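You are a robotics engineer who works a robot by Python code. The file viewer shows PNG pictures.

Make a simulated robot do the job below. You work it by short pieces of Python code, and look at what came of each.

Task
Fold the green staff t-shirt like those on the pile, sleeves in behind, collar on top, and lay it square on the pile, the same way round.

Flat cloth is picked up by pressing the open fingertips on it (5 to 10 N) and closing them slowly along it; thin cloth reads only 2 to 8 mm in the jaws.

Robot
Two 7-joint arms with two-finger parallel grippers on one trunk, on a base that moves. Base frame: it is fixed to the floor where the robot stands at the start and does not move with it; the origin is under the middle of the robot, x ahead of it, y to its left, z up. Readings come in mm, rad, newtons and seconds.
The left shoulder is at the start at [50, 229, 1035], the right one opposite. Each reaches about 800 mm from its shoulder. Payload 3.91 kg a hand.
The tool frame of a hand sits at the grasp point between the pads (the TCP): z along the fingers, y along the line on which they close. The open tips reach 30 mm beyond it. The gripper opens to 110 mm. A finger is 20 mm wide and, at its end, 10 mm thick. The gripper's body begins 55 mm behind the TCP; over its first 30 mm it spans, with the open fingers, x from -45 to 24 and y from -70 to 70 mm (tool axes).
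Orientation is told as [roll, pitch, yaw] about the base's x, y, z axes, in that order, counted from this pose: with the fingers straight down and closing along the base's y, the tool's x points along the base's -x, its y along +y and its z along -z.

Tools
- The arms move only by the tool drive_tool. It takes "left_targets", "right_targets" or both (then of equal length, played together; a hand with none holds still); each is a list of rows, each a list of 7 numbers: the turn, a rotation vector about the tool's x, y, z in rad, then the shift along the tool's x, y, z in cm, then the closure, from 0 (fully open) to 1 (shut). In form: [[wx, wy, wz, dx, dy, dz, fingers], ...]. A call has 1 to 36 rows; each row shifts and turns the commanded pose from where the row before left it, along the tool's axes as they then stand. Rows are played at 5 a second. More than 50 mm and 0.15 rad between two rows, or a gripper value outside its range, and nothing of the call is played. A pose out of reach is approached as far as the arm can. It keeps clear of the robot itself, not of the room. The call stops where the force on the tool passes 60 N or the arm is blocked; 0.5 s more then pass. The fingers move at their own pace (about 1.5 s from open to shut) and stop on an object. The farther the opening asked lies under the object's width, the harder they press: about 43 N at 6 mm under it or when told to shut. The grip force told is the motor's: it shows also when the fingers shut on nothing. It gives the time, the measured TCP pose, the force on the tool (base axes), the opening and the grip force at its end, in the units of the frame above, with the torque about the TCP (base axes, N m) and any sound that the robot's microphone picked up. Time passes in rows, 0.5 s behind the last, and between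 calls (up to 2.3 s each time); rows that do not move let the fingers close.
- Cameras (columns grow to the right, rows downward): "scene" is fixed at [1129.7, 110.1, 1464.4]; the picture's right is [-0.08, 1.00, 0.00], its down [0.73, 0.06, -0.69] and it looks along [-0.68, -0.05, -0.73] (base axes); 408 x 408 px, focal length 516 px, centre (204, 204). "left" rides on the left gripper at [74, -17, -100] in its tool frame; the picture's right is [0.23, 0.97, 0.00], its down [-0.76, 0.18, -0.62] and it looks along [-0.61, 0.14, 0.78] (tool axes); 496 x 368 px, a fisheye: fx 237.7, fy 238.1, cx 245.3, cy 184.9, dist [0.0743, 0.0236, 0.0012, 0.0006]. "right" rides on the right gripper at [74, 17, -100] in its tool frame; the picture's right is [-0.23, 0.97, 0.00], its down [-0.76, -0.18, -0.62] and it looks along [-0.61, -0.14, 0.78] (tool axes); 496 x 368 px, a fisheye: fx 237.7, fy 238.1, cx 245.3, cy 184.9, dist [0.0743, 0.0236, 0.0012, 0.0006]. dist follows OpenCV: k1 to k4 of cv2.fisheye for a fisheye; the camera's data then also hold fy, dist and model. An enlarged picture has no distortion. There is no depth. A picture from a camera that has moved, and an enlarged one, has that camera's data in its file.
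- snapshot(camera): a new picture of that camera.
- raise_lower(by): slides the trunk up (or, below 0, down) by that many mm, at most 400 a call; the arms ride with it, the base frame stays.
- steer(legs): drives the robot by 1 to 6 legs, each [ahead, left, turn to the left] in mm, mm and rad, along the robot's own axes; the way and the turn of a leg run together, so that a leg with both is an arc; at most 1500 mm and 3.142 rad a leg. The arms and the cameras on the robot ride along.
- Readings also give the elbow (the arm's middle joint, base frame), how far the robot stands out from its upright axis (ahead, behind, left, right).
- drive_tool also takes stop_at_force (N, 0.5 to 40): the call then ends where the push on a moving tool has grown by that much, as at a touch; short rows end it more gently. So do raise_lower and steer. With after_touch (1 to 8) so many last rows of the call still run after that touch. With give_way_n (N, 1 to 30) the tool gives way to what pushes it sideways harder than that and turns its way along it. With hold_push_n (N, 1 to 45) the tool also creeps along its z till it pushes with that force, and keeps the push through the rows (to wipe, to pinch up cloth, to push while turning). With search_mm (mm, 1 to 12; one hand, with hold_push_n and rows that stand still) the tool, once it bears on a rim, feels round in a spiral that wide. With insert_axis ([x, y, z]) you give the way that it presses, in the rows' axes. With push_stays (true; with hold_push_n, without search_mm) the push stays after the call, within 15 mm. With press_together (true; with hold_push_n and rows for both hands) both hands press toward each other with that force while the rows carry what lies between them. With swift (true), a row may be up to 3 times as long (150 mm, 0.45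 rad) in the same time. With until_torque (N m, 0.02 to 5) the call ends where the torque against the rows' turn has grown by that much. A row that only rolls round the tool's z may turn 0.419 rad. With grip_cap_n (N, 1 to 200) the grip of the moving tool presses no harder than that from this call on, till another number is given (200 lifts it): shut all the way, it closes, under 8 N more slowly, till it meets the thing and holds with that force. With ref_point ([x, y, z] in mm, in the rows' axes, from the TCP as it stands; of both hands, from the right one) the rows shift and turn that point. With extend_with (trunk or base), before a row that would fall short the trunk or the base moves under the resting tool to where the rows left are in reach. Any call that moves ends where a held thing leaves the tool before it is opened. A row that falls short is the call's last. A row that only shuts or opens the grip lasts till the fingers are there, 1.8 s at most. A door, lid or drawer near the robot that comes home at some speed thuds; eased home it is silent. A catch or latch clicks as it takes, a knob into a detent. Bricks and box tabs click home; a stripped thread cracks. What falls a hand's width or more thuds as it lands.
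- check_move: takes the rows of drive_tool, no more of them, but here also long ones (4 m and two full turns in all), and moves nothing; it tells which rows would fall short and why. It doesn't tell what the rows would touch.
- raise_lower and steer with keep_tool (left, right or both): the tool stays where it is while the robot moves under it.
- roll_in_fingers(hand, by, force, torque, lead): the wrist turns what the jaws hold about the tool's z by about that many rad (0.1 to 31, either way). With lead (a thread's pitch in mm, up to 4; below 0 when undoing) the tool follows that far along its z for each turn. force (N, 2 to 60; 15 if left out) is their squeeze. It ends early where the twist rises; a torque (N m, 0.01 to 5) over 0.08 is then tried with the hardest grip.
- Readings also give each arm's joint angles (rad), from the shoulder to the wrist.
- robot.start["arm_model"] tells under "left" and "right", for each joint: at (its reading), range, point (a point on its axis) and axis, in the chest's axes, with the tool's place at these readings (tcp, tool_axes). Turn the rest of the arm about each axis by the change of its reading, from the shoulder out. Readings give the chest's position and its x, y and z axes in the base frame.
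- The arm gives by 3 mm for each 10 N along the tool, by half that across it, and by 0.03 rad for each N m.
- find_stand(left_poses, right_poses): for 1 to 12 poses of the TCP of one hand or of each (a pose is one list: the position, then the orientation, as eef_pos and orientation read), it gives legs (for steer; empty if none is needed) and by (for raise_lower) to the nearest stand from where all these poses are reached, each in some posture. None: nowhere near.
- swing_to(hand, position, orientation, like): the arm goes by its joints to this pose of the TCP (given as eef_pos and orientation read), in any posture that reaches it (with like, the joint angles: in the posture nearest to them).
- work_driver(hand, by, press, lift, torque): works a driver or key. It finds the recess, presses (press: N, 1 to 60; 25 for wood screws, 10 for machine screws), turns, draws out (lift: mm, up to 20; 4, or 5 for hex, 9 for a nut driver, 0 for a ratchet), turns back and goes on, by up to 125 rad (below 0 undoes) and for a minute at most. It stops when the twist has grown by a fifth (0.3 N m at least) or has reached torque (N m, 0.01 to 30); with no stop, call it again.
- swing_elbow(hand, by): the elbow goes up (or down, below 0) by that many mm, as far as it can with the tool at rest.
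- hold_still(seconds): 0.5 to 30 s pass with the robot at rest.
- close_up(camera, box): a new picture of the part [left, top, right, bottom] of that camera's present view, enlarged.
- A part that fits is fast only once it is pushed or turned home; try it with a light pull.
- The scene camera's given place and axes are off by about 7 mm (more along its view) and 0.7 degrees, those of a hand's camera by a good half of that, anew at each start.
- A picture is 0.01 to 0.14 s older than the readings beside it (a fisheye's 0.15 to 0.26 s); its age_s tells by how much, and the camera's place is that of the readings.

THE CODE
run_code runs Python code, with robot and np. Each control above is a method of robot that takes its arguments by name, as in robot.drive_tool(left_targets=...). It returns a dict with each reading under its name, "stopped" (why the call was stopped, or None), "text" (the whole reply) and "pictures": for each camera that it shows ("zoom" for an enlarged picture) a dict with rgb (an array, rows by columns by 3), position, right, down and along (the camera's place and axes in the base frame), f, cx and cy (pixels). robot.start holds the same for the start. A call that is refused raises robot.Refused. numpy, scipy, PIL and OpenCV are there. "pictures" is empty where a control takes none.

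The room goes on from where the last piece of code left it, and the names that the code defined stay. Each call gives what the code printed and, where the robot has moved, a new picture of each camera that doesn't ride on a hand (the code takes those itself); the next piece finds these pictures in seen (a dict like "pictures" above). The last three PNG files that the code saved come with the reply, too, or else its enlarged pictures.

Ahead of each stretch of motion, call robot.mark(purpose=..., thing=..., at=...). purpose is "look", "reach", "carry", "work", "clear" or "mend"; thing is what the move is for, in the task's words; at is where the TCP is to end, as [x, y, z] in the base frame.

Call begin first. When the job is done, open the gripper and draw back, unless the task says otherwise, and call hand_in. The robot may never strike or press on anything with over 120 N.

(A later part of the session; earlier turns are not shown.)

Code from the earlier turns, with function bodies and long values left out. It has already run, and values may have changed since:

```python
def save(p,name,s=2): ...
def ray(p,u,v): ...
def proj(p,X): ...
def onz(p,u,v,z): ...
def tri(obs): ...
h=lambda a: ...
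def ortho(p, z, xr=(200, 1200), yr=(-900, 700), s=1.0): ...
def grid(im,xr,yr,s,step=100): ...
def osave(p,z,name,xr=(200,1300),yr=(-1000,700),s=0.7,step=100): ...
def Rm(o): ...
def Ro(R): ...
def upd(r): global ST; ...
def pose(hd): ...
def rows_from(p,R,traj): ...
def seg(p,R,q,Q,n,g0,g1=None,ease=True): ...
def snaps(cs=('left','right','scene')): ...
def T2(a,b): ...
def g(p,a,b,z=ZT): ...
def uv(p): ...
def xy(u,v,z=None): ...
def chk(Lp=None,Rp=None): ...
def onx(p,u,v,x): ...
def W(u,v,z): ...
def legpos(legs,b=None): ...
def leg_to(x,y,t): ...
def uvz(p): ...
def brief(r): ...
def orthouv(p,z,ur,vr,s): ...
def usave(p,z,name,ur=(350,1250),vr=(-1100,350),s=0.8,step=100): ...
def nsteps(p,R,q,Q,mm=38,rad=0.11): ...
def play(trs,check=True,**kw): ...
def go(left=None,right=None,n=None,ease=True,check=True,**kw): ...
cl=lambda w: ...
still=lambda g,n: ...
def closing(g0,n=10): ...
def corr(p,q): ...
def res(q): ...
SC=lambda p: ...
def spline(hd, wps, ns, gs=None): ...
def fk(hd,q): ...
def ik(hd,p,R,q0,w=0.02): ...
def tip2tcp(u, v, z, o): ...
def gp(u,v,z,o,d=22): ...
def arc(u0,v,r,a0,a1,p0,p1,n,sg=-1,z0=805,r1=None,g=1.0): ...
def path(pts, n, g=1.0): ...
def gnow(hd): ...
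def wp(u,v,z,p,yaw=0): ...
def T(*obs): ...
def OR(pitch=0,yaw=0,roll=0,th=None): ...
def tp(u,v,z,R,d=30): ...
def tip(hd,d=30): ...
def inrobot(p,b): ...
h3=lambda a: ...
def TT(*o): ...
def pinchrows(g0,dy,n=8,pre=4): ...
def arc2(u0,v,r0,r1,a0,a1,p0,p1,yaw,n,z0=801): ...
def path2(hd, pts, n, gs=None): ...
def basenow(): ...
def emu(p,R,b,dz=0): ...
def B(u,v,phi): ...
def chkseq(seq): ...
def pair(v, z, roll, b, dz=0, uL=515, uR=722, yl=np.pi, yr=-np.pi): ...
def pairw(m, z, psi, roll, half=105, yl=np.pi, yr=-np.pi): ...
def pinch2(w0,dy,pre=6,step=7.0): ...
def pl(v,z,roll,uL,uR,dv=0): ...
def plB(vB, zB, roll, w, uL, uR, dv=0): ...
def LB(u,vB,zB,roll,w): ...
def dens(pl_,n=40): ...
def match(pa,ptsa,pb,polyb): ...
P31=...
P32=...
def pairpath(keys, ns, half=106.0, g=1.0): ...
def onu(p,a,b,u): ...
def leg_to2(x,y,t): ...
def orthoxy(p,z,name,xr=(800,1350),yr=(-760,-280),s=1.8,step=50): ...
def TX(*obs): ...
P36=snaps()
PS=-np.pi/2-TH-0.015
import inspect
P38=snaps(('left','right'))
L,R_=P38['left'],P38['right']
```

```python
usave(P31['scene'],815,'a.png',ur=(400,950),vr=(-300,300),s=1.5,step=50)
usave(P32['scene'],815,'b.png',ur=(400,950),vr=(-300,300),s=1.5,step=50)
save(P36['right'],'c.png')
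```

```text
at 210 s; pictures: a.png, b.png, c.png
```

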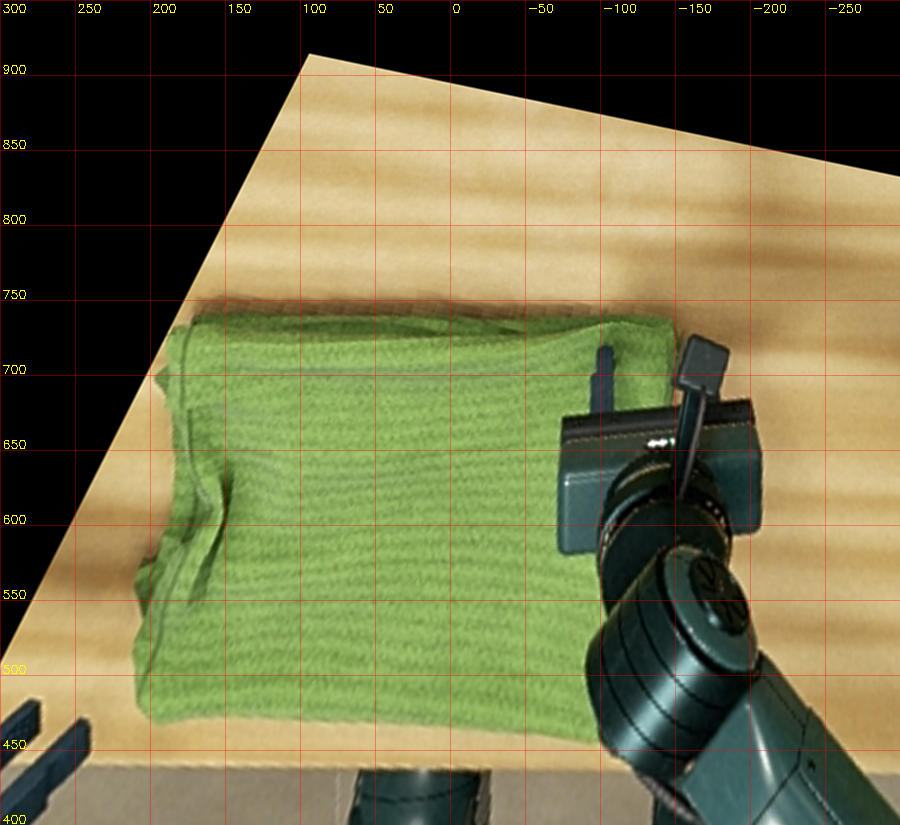

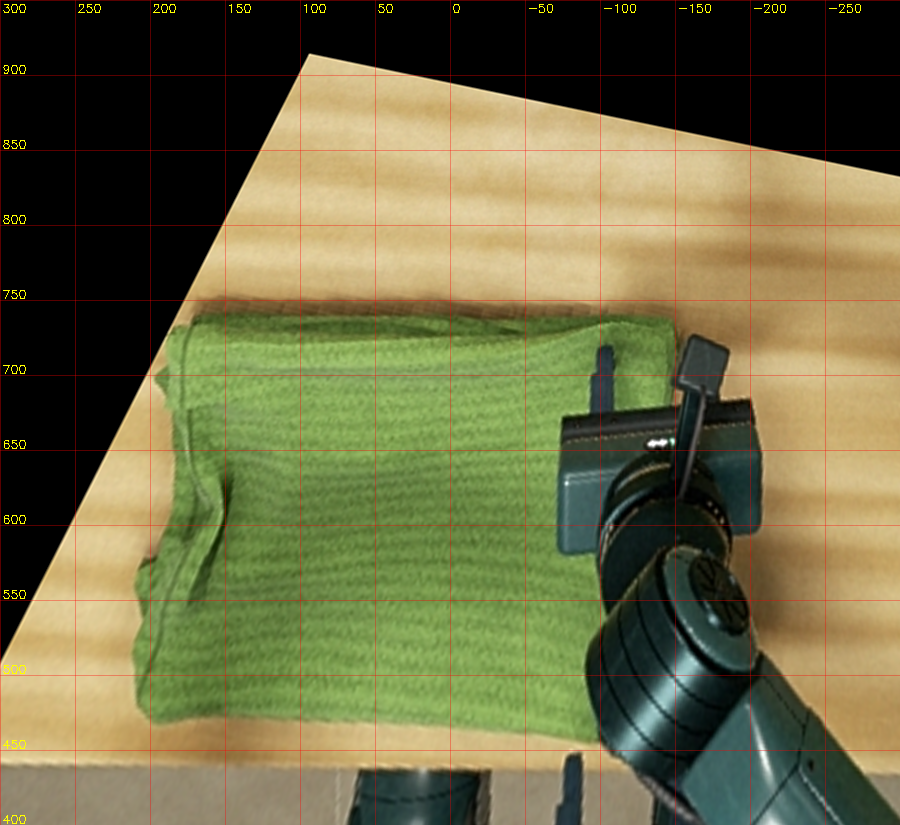

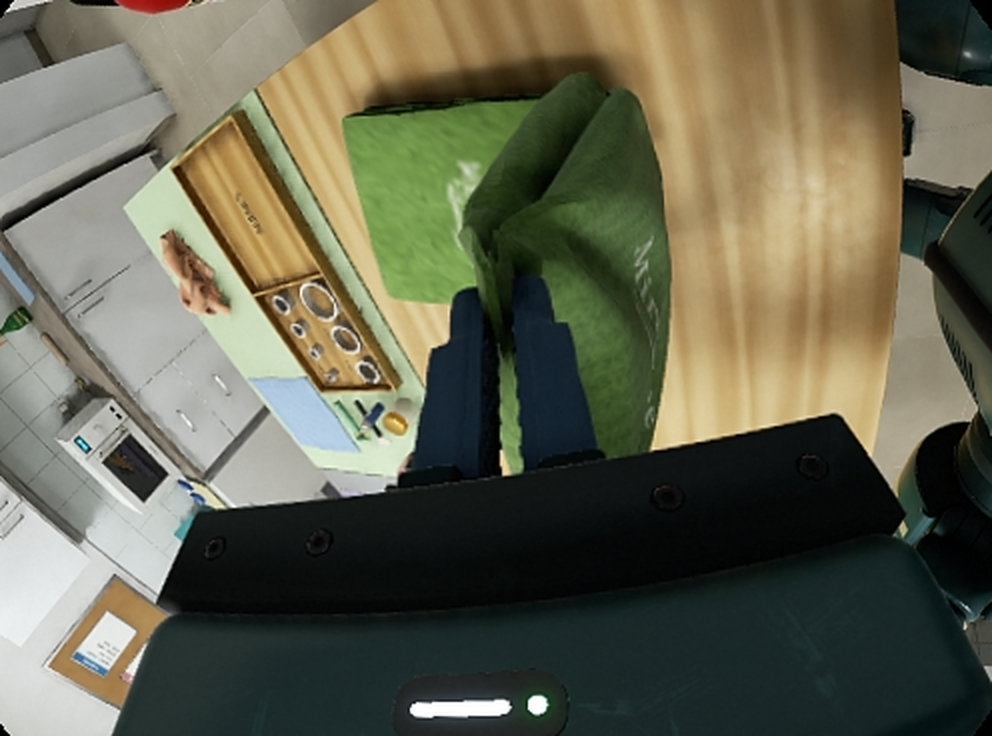

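```python
robot.mark(purpose='carry',thing='green staff t-shirt',at=[1130,-616,975])
r=play(pairpath([(1075,-509,1015,PS,0.34),(1145,-511,950,PS,0.42)],[5,6]))
P39=snaps(('left','right'))
save(P39['right'],'r.png'); orthoxy(P39['left'],865,'ol.png'); orthoxy(P39['right'],865,'or.png')
```

```text
t 212.3 stopped: None
left uvz (975.3, -705.9, 977.5) xy [1133.6, -405.5] [-0.419, 0.001, 1.557] F [-0.2, -0.6, 1.1] w 6.7 gf 31.5 elb (681.5, -479.5, 1124.0)
right uvz (913.4, -907.5, 977.2) xy [1130.5, -616.3] [-0.419, 0.002, 1.552] F [0.9, -0.1, -0.9] w 6.8 gf 36.9 elb (567.8, -1008.5, 1178.9)
base [480.2, -587.5, 0.103] [ 297. -698.] chest [477.5, -587.7, 1034.5] out [700.0, 300.0, 350.0, 330.0]
> left joints allow a turn about the tool's z of: [1.92, -4.014]
> right joints allow a turn about the tool's z of: [0.698, -5.411]
> stops so far: 1
at 212 s; pictures: scene, r.png, ol.png, or.png
```

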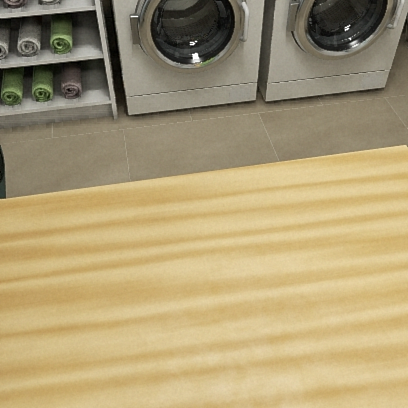

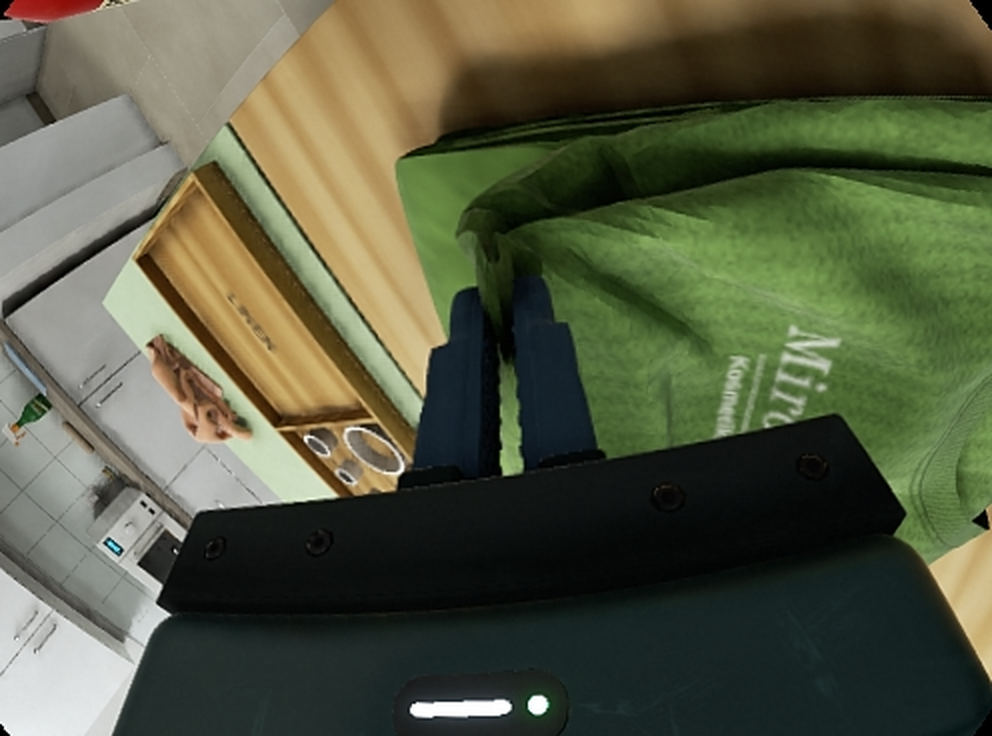

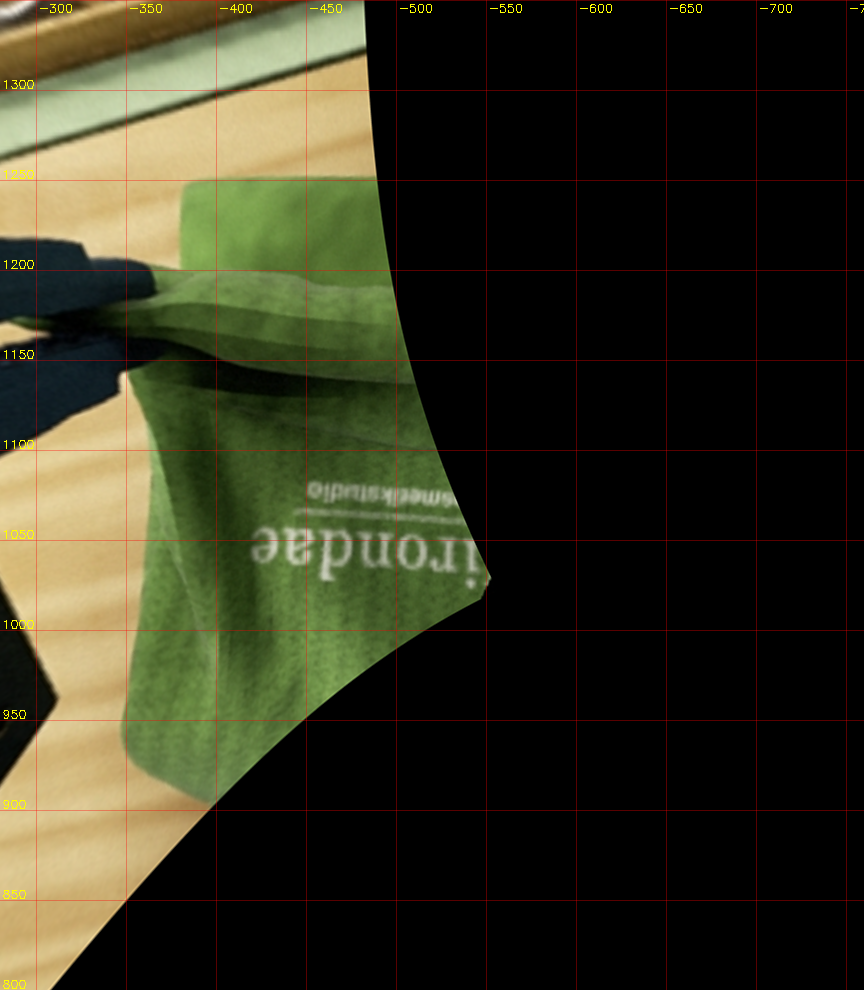

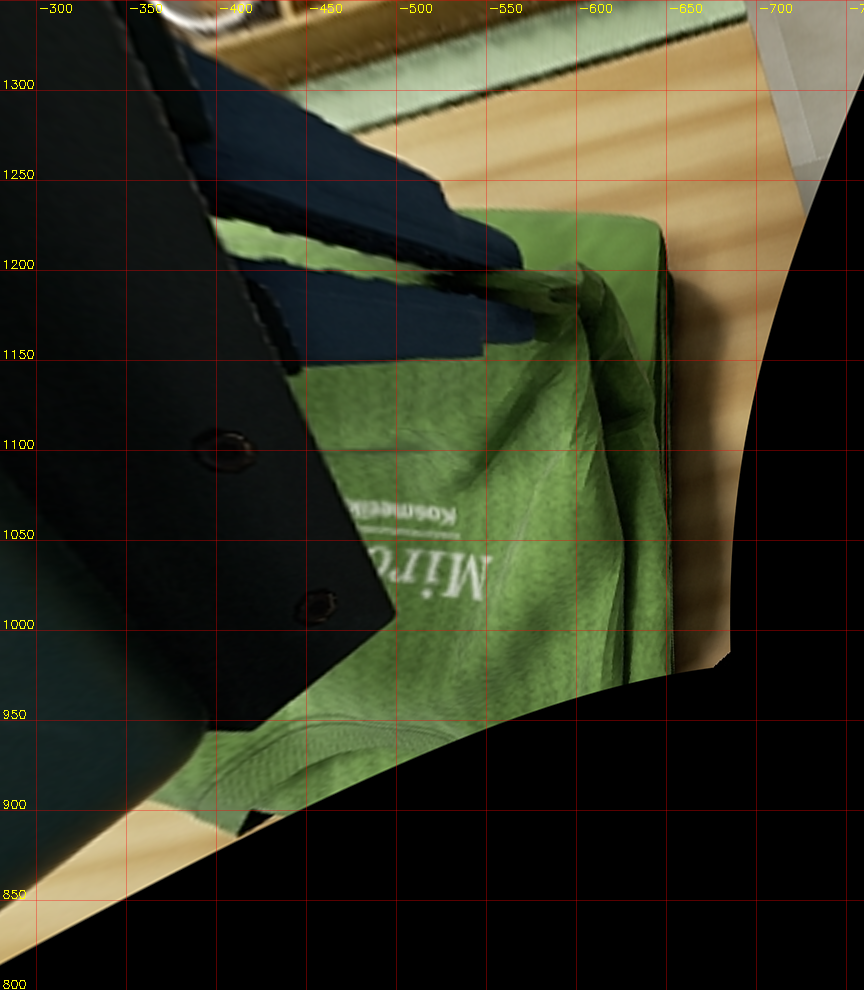

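```python
robot.mark(purpose='carry',thing='green staff t-shirt',at=[1212,-616,908])
r=play(pairpath([(1185,-512,915,PS+0.03,0.5),(1222,-512,885,PS+0.05,0.58)],[4,6]))
P40=snaps(('left','right'))
save(P40['right'],'r.png'); orthoxy(P40['left'],865,'ol.png'); orthoxy(P40['right'],865,'or.png')
print(tip('left'),tip('right'))
```

```text
t 215.1 stopped: None
left uvz (1040.0, -726.4, 910.3) xy [1201.5, -407.1] [-0.581, 0.002, 1.604] F [-0.6, -0.7, 1.1] w 6.7 gf 30.9 elb (688.2, -534.4, 1069.9)
right uvz (988.3, -931.7, 911.0) xy [1209.2, -618.7] [-0.587, -0.005, 1.606] F [0.2, 0.1, -0.2] w 6.8 gf 36.9 elb (599.8, -988.8, 1107.9)
base [480.2, -587.5, 0.103] [ 297. -698.] chest [477.4, -587.7, 1034.4] out [770.0, 300.0, 300.0, 310.0]
> left joints allow a turn about the tool's z of: [1.92, -4.014]
> right joints allow a turn about the tool's z of: [0.698, -5.236]
> stops so far: 1
(1056.0, -730.5, 885.2) (1004.5, -935.7, 886.0)
at 215 s; pictures: scene, r.png, ol.png, or.png
```

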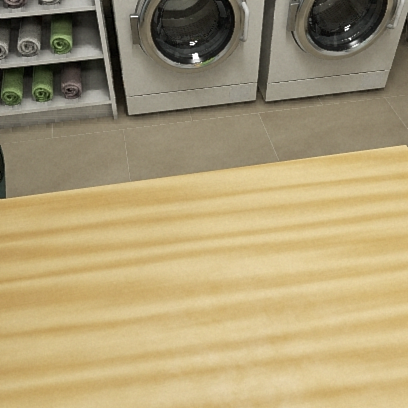

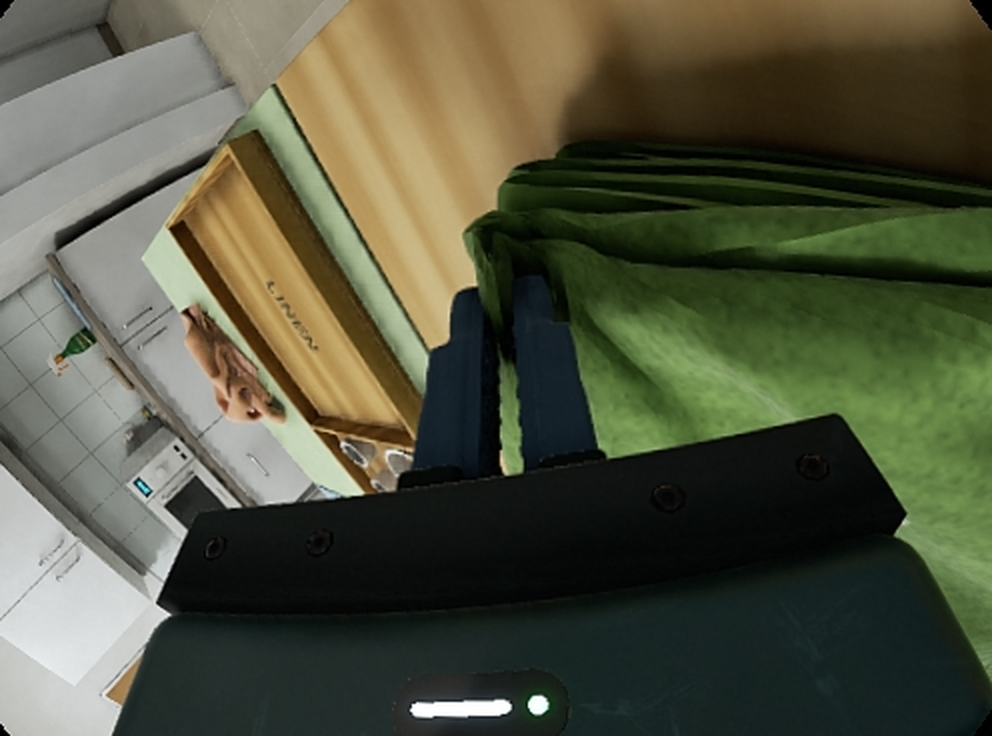

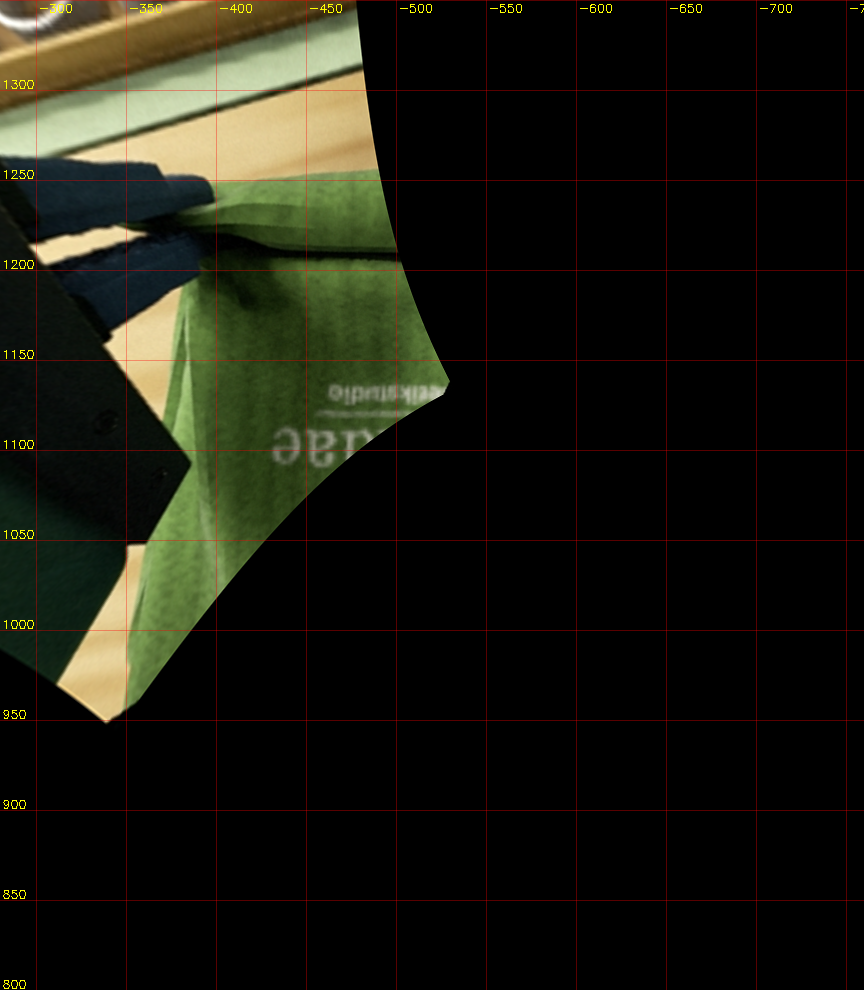

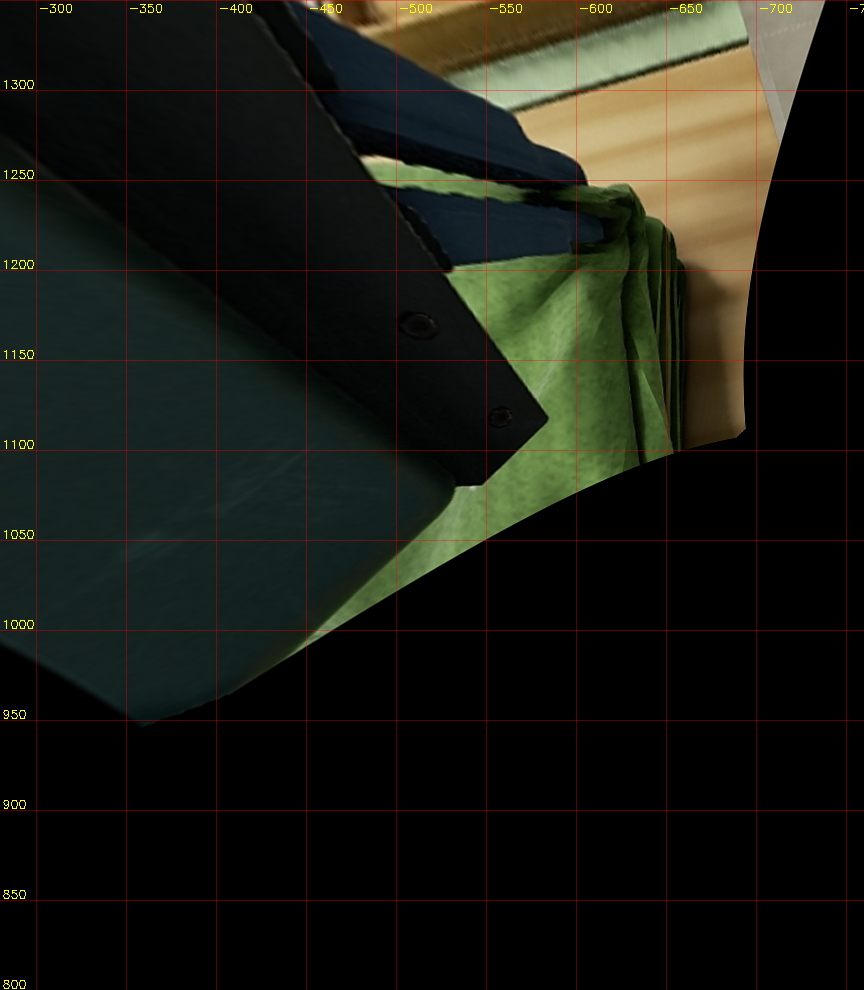

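```python
save(P40['left'],'l.png')
z1=robot.close_up(camera='right',box=[190,50,330,190])['pictures']['zoom']; save(z1,'z1.png',1)
z2=robot.close_up(camera='left',box=[180,30,340,190])['pictures']['zoom']; save(z2,'z2.png',1)
for hd in ('left','right'):
    p,R=pose(hd); print(hd,p+30*R[:,2])
```

```text
left [1217.95839297 -406.60350246  885.22262392]
right [1225.80128033 -617.9903646   886.02213161]
at 215 s; pictures: l.png, z1.png, z2.png
```

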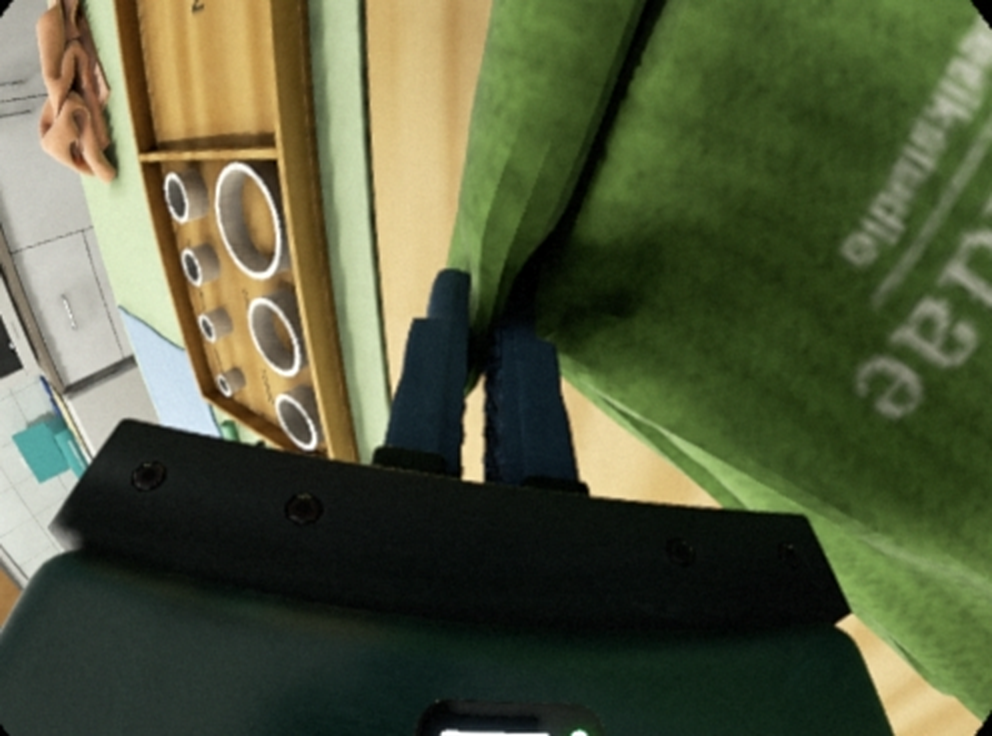

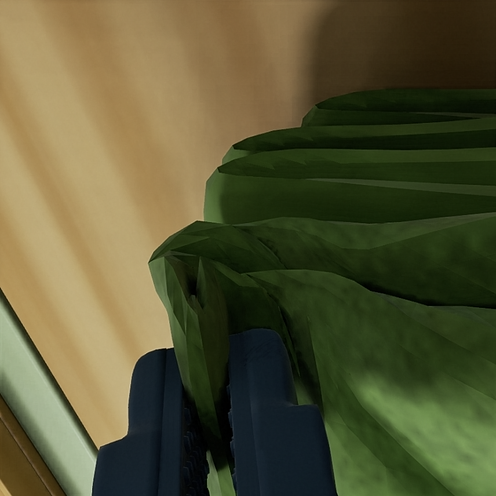

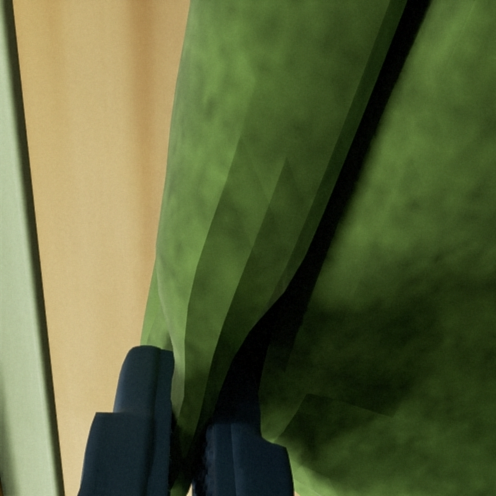

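```python
def setg(trs,gs):
    return {hd:[(p,R,g) for (p,R,_),g in zip(tr,gs)] for hd,tr in trs.items()}
robot.mark(purpose='clear',thing='green staff t-shirt',at=[1222,-618,915])
tr=pairpath([(1236,-512,890,PS+0.05,0.60)],[4])
tr=setg(tr,[cl(14),cl(22),cl(30),cl(36)])
r=play(tr)
P41=snaps(('left','right'))
save(P41['left'],'l.png'); save(P41['right'],'r.png')
```

```text
t 216.4 stopped: None
left uvz (1054.4, -730.2, 914.0) xy [1216.3, -406.7] [-0.594, 0.002, 1.604] F [-0.1, -0.5, 1.0] w 35.9 gf 0.2 elb (678.5, -578.6, 1057.1)
right uvz (1001.7, -935.2, 914.2) xy [1223.0, -618.3] [-0.597, 0.0, 1.606] F [1.5, -0.4, -0.7] w 35.5 gf 0.0 elb (605.3, -973.7, 1093.7)
base [480.2, -587.5, 0.103] [ 297. -698.] chest [477.8, -587.7, 1034.2] out [790.0, 300.0, 300.0, 300.0]
> left joints allow a turn about the tool's z of: [1.745, -4.363]
> right joints allow a turn about the tool's z of: [0.873, -5.236]
> stops so far: 1
at 217 s; pictures: scene, l.png, r.png
```

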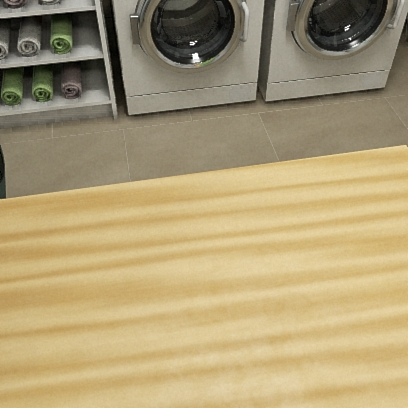

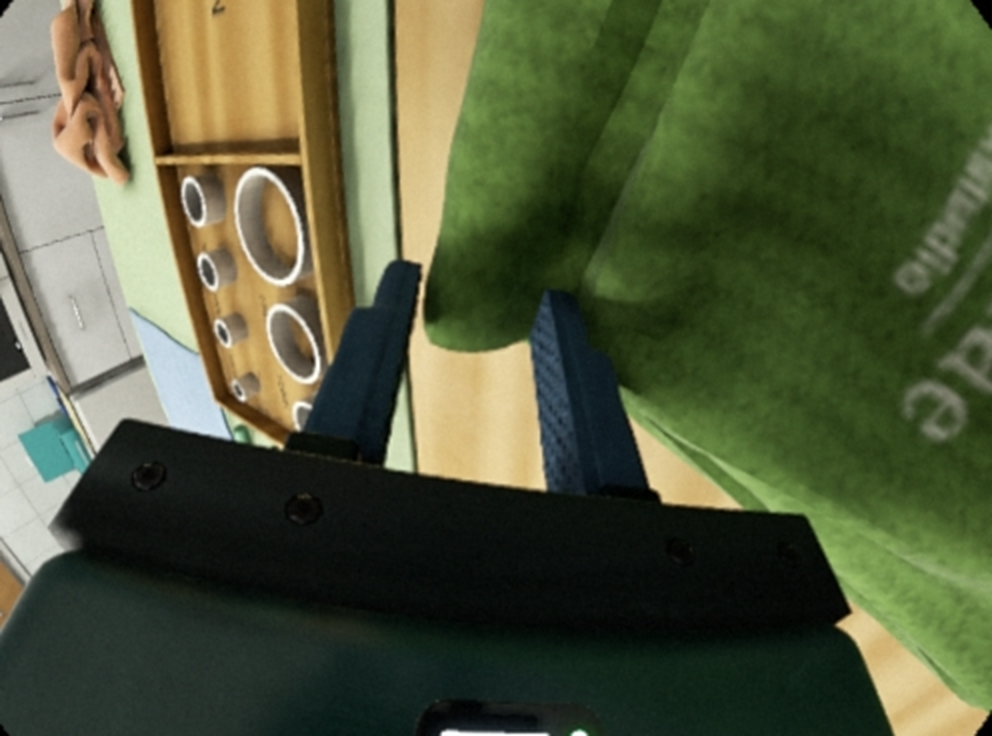

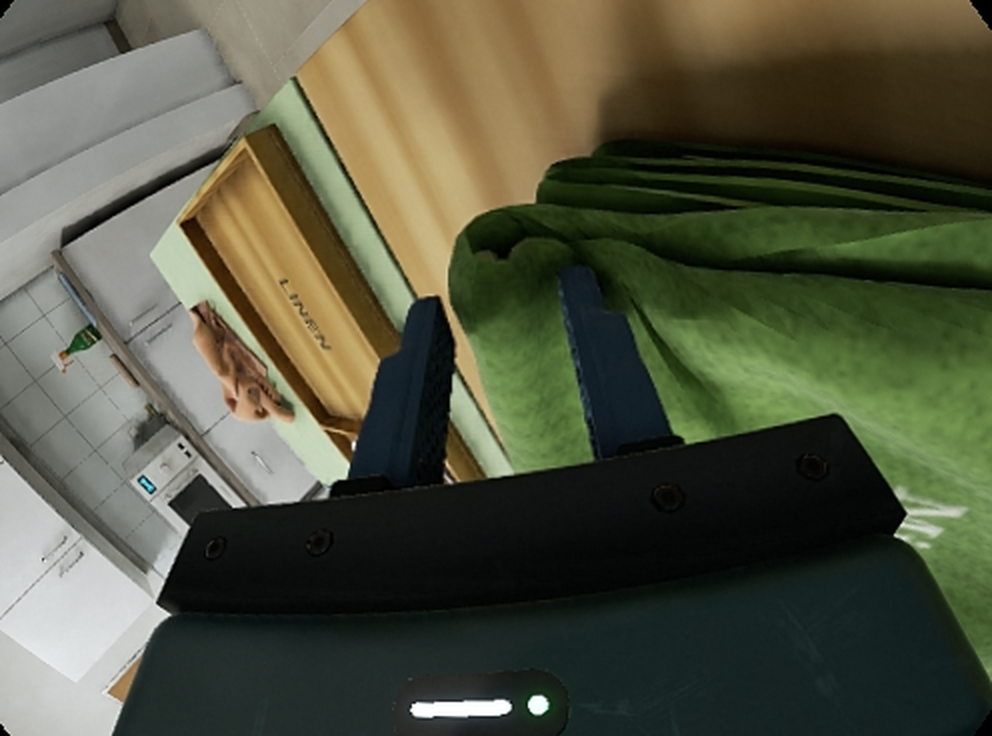

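```python
robot.mark(purpose='clear',thing='green staff t-shirt',at=[1055,-676,1120])
tr=pairpath([(1234,-512,925,PS+0.05,0.60),(1170,-535,1010,PS+0.03,0.45),(1060,-570,1090,PS,0.2)],[3,4,5])
tr=setg(tr,[cl(36)]*3+[cl(w) for w in np.linspace(42,100,9)])
r=play(tr)
P42=snaps(('left','right'))
save(P42['right'],'r.png'); orthoxy(P42['left'],868,'ol.png'); orthoxy(P42['right'],868,'or.png')
```

```text
t 219.4 stopped: None
left uvz (882.7, -740.1, 1119.3) xy [1054.3, -464.2] [-0.208, -0.003, 1.564] F [0.2, -0.3, 0.9] w 100.3 gf 0.0 elb (645.4, -534.5, 1194.0)
right uvz (822.4, -942.7, 1119.9) xy [1052.9, -675.6] [-0.201, 0.0, 1.557] F [0.5, 0.2, -0.4] w 99.8 gf 0.0 elb (517.4, -1043.1, 1230.0)
base [480.2, -587.5, 0.103] [ 297. -698.] chest [477.9, -587.5, 1034.5] out [650.0, 300.0, 300.0, 370.0]
> left joints allow a turn about the tool's z of: [1.92, -4.189]
> right joints allow a turn about the tool's z of: [0.873, -5.236]
> stops so far: 1
at 219 s; pictures: scene, r.png, ol.png, or.png
```

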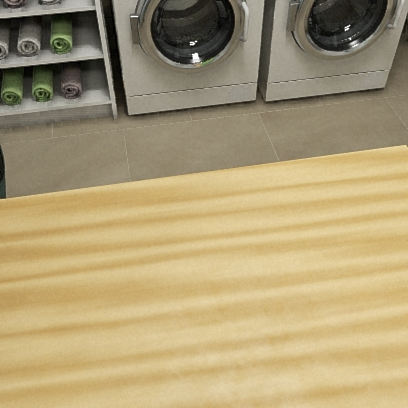

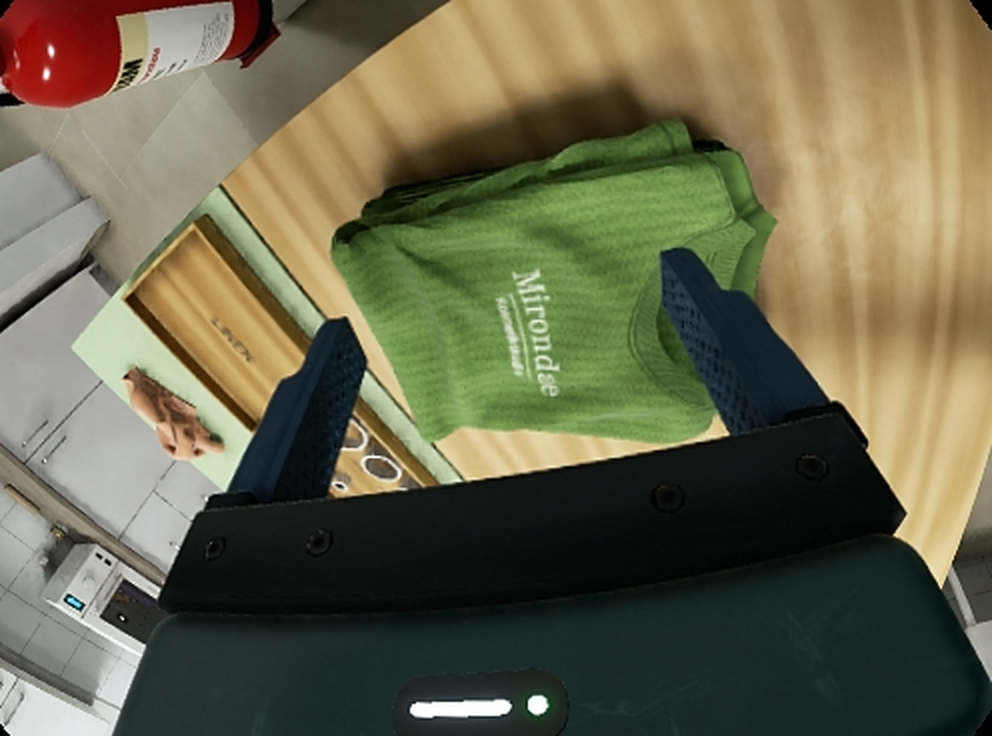

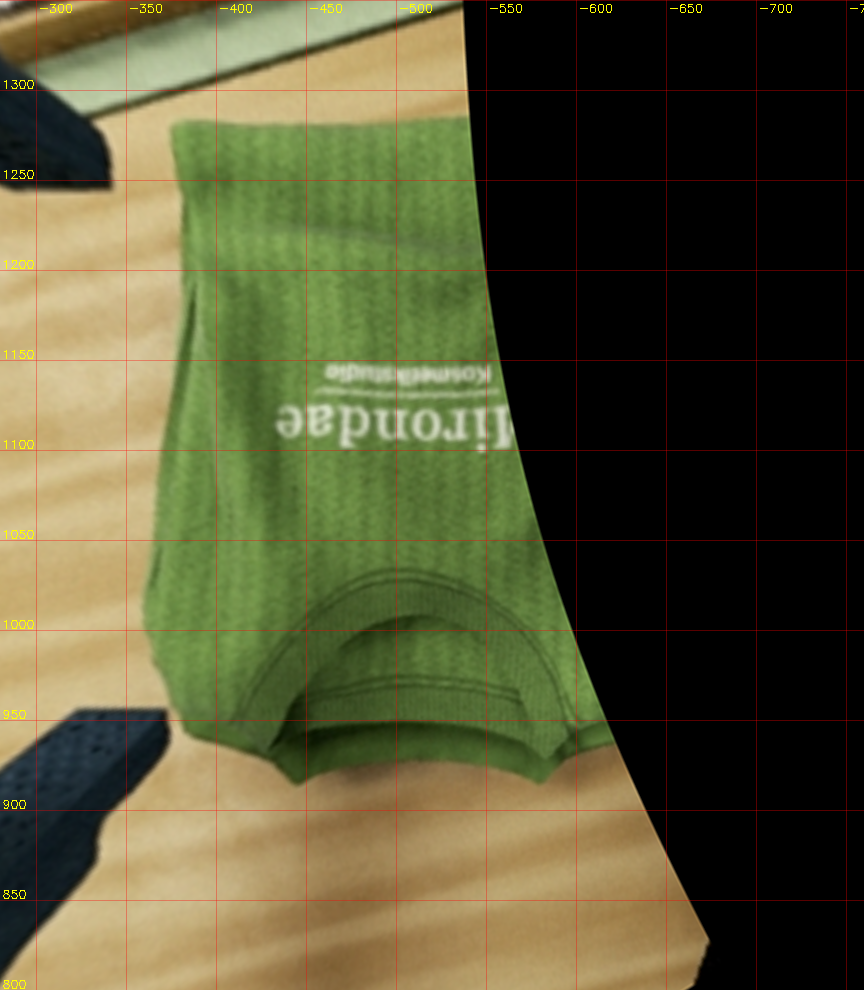

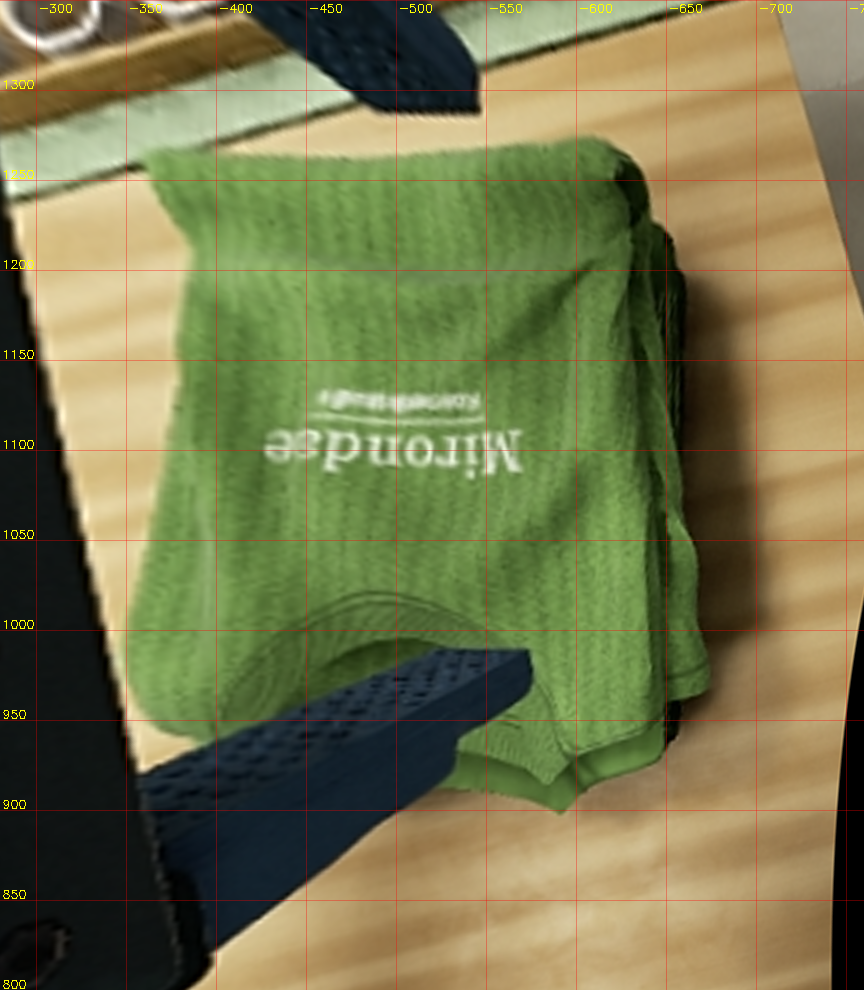

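```python
save(P42['left'],'l.png')
zr=robot.close_up(camera='right',box=[155,30,395,240])['pictures']['zoom']; save(zr,'zr.png',2)
zl=robot.close_up(camera='left',box=[170,0,400,160])['pictures']['zoom']; save(zl,'zl.png',2)
print(zr['rgb'].shape,zl['rgb'].shape)
```

```text
(496, 496, 3) (496, 496, 3)
at 219 s; pictures: l.png, zr.png, zl.png
```

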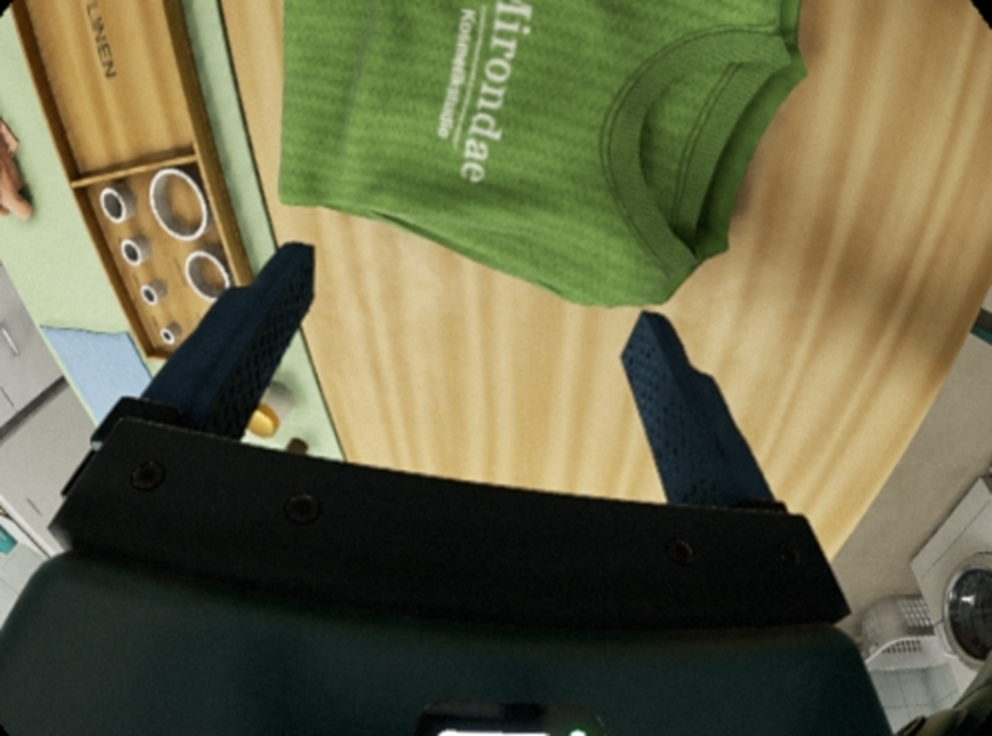

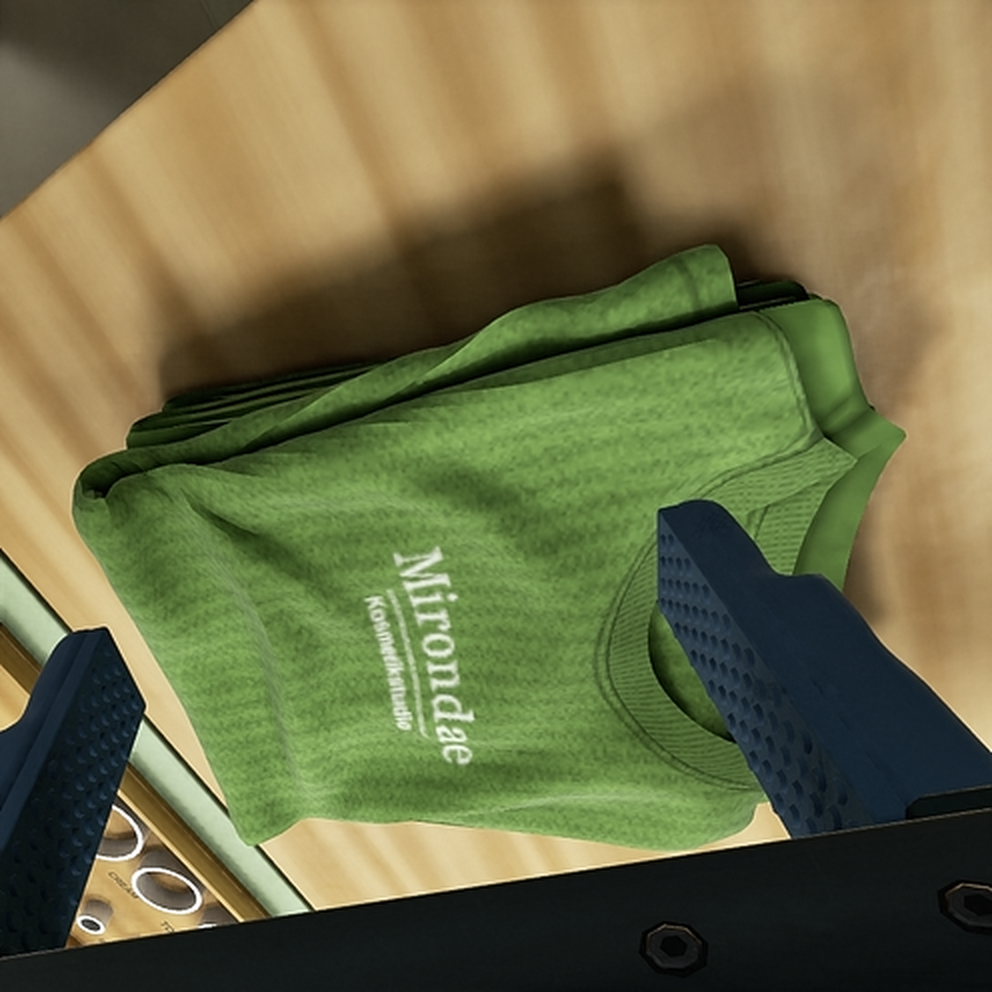

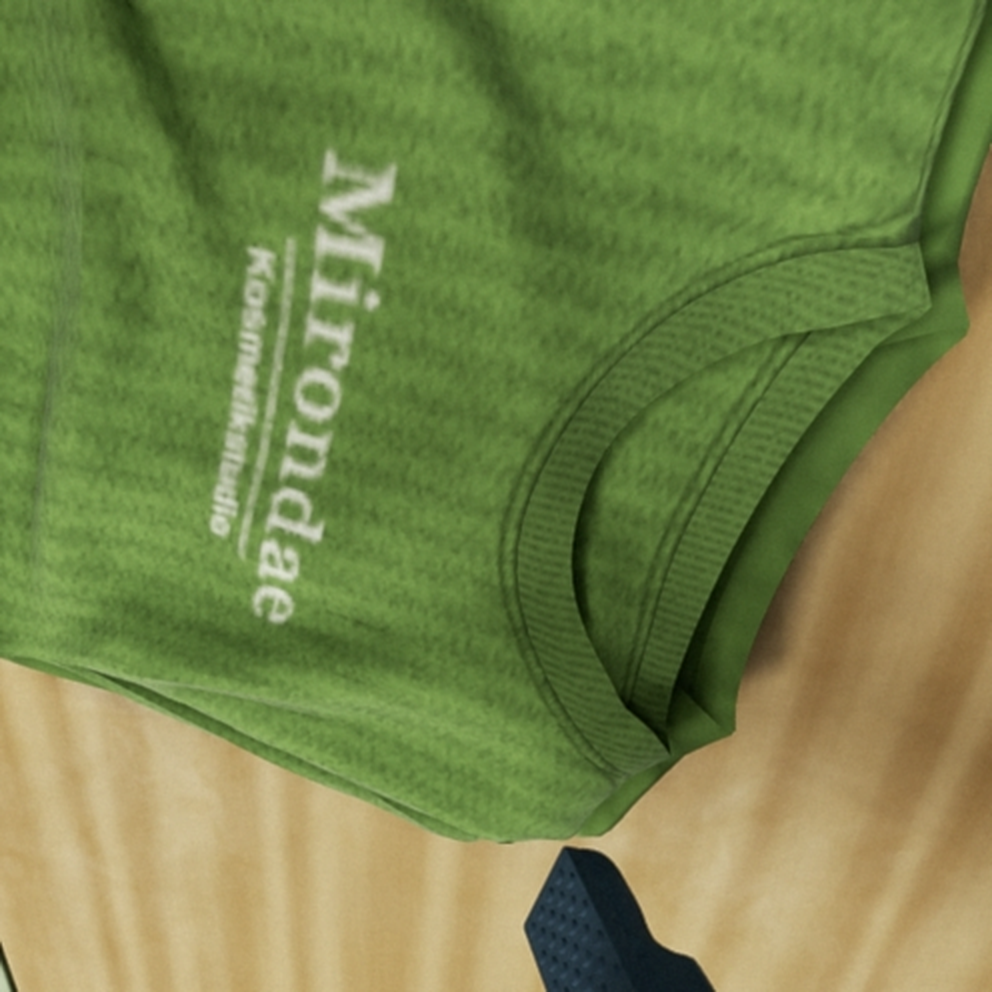

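```python
L,R_=P42['left'],P42['right']
def pr(n,*o):
    try:
        p,e=TX(*o); print(n,np.round(p),e)
    except Exception as ex: print(n,ex)
pr('my right collar tip',(zl,930,305),(zr,858,458))
pr('pile right collar tip',(zl,968,330),(zr,906,434))
pr('collar/shoulder joint R',(zl,918,242),(zr,824,436))
pr('collar bottom',(zl,518,500),(zr,605,668))
pr('M bottom-left',(zl,325,152),(zr,396,555))
pr('M top',(zl,395,166),(zr,440,548))
pr('line end R',(zl,291,238),(zr,387,590))
pr('line end L',(zl,243,556),(zr,425,736))
pr('e',(zl,273,607),(zr,457,753))
pr('far-left corner',(L,280,201),(zr,248,845))
pr('left shoulder bulge',(L,600,306),(zr,680,850))
for nm,p,a,b in [('far-right corner',zr,74,492),('far right corner2',zr,100,458),('hem corner',zr,716,245),('hem corner2',zr,737,305),('my r shoulder',zr,758,313),('pile r shoulder',zr,835,302),('pile far right',zr,127,445),('my left tip',zl,670,753),('pile left tip',zl,735,731),('my l shoulder',zl,575,838),('pile l shoulder',zl,605,833)]:
    print(nm,[np.round(onz(p,h(a),h(b),z),0)[:2] for z in (850,870,890,910)])
```

```text
my right collar tip [ 919. -584.  863.] [7.3, 7.3]
pile right collar tip [ 897. -583.  845.] [7.4, 7.4]
collar/shoulder joint R [ 933. -596.  866.] [7.2, 7.2]
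collar bottom [1023. -503.  886.] [7.9, 7.9]
M bottom-left [1113. -576.  886.] [8.5, 8.5]
M top [1092. -578.  886.] [8.1, 8.1]
line end R [1122. -555.  881.] [7.2, 7.2]
line end L [1122. -457.  878.] [6.8, 6.8]
e [1107. -440.  875.] [6.8, 6.8]
far-left corner [1247. -395.  905.] [8.0, 8.0]
left shoulder bulge [ 987. -373.  889.] [5.9, 5.9]
far-right corner [array([1279., -619.]), array([1264., -626.]), array([1250., -633.]), array([1235., -640.])]
far right corner2 [array([1255., -634.]), array([1242., -640.]), array([1228., -646.]), array([1215., -652.])]
hem corner [array([ 966., -669.]), array([ 968., -673.]), array([ 971., -678.]), array([ 973., -682.])]
hem corner2 [array([ 957., -646.]), array([ 960., -652.]), array([ 964., -657.]), array([ 967., -663.])]
my r shoulder [array([ 950., -642.]), array([ 953., -648.]), array([ 957., -653.]), array([ 960., -659.])]
pile r shoulder [array([ 923., -640.]), array([ 928., -646.]), array([ 933., -652.]), array([ 938., -658.])]
pile far right [array([1237., -637.]), array([1225., -643.]), array([1213., -650.]), array([1200., -656.])]
my left tip [array([ 926., -422.]), array([ 933., -429.]), array([ 940., -435.]), array([ 946., -441.])]
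pile left tip [array([ 905., -440.]), array([ 913., -445.]), array([ 921., -450.]), array([ 929., -455.])]
my l shoulder [array([ 948., -369.]), array([ 953., -378.]), array([ 959., -387.]), array([ 964., -397.])]
pile l shoulder [array([ 935., -376.]), array([ 942., -385.]), array([ 948., -394.]), array([ 954., -403.])]
at 219 s; pictures: none, as the robot has not moved
```

```python
robot.mark(purpose='reach',thing='fold end of the green staff t-shirt',at=[1220,-612,948])
tr=pairpath([(1165,-535,1005,PS+0.01,0.45),(1239,-514,925,PS+0.01,0.66)],[5,6],half=100)
tr=setg(tr,[cl(w) for w in np.r_[np.linspace(88,4,8),4,4,4]])
r=play(tr)
P43=snaps(('left','right'))
save(P43['left'],'l.png'); save(P43['right'],'r.png')
```

```text
t 222.1 stopped: None
left uvz (1057.1, -739.2, 947.5) xy [1221.5, -414.6] [-0.653, -0.002, 1.562] F [0.0, -0.2, 1.0] w 3.6 gf 0.0 elb (678.4, -571.2, 1073.9)
right uvz (999.7, -929.7, 947.6) xy [1219.5, -613.6] [-0.655, -0.003, 1.567] F [1.6, -0.3, -1.0] w 3.2 gf 0.1 elb (600.0, -977.4, 1117.1)
base [480.2, -587.5, 0.103] [ 297. -698.] chest [477.5, -587.5, 1035.1] out [780.0, 300.0, 300.0, 300.0]
> left joints allow a turn about the tool's z of: [1.745, -4.189]
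> right joints allow a turn about the tool's z of: [0.698, -5.236]
> stops so far: 1
at 222 s; pictures: scene, l.png, r.png
```

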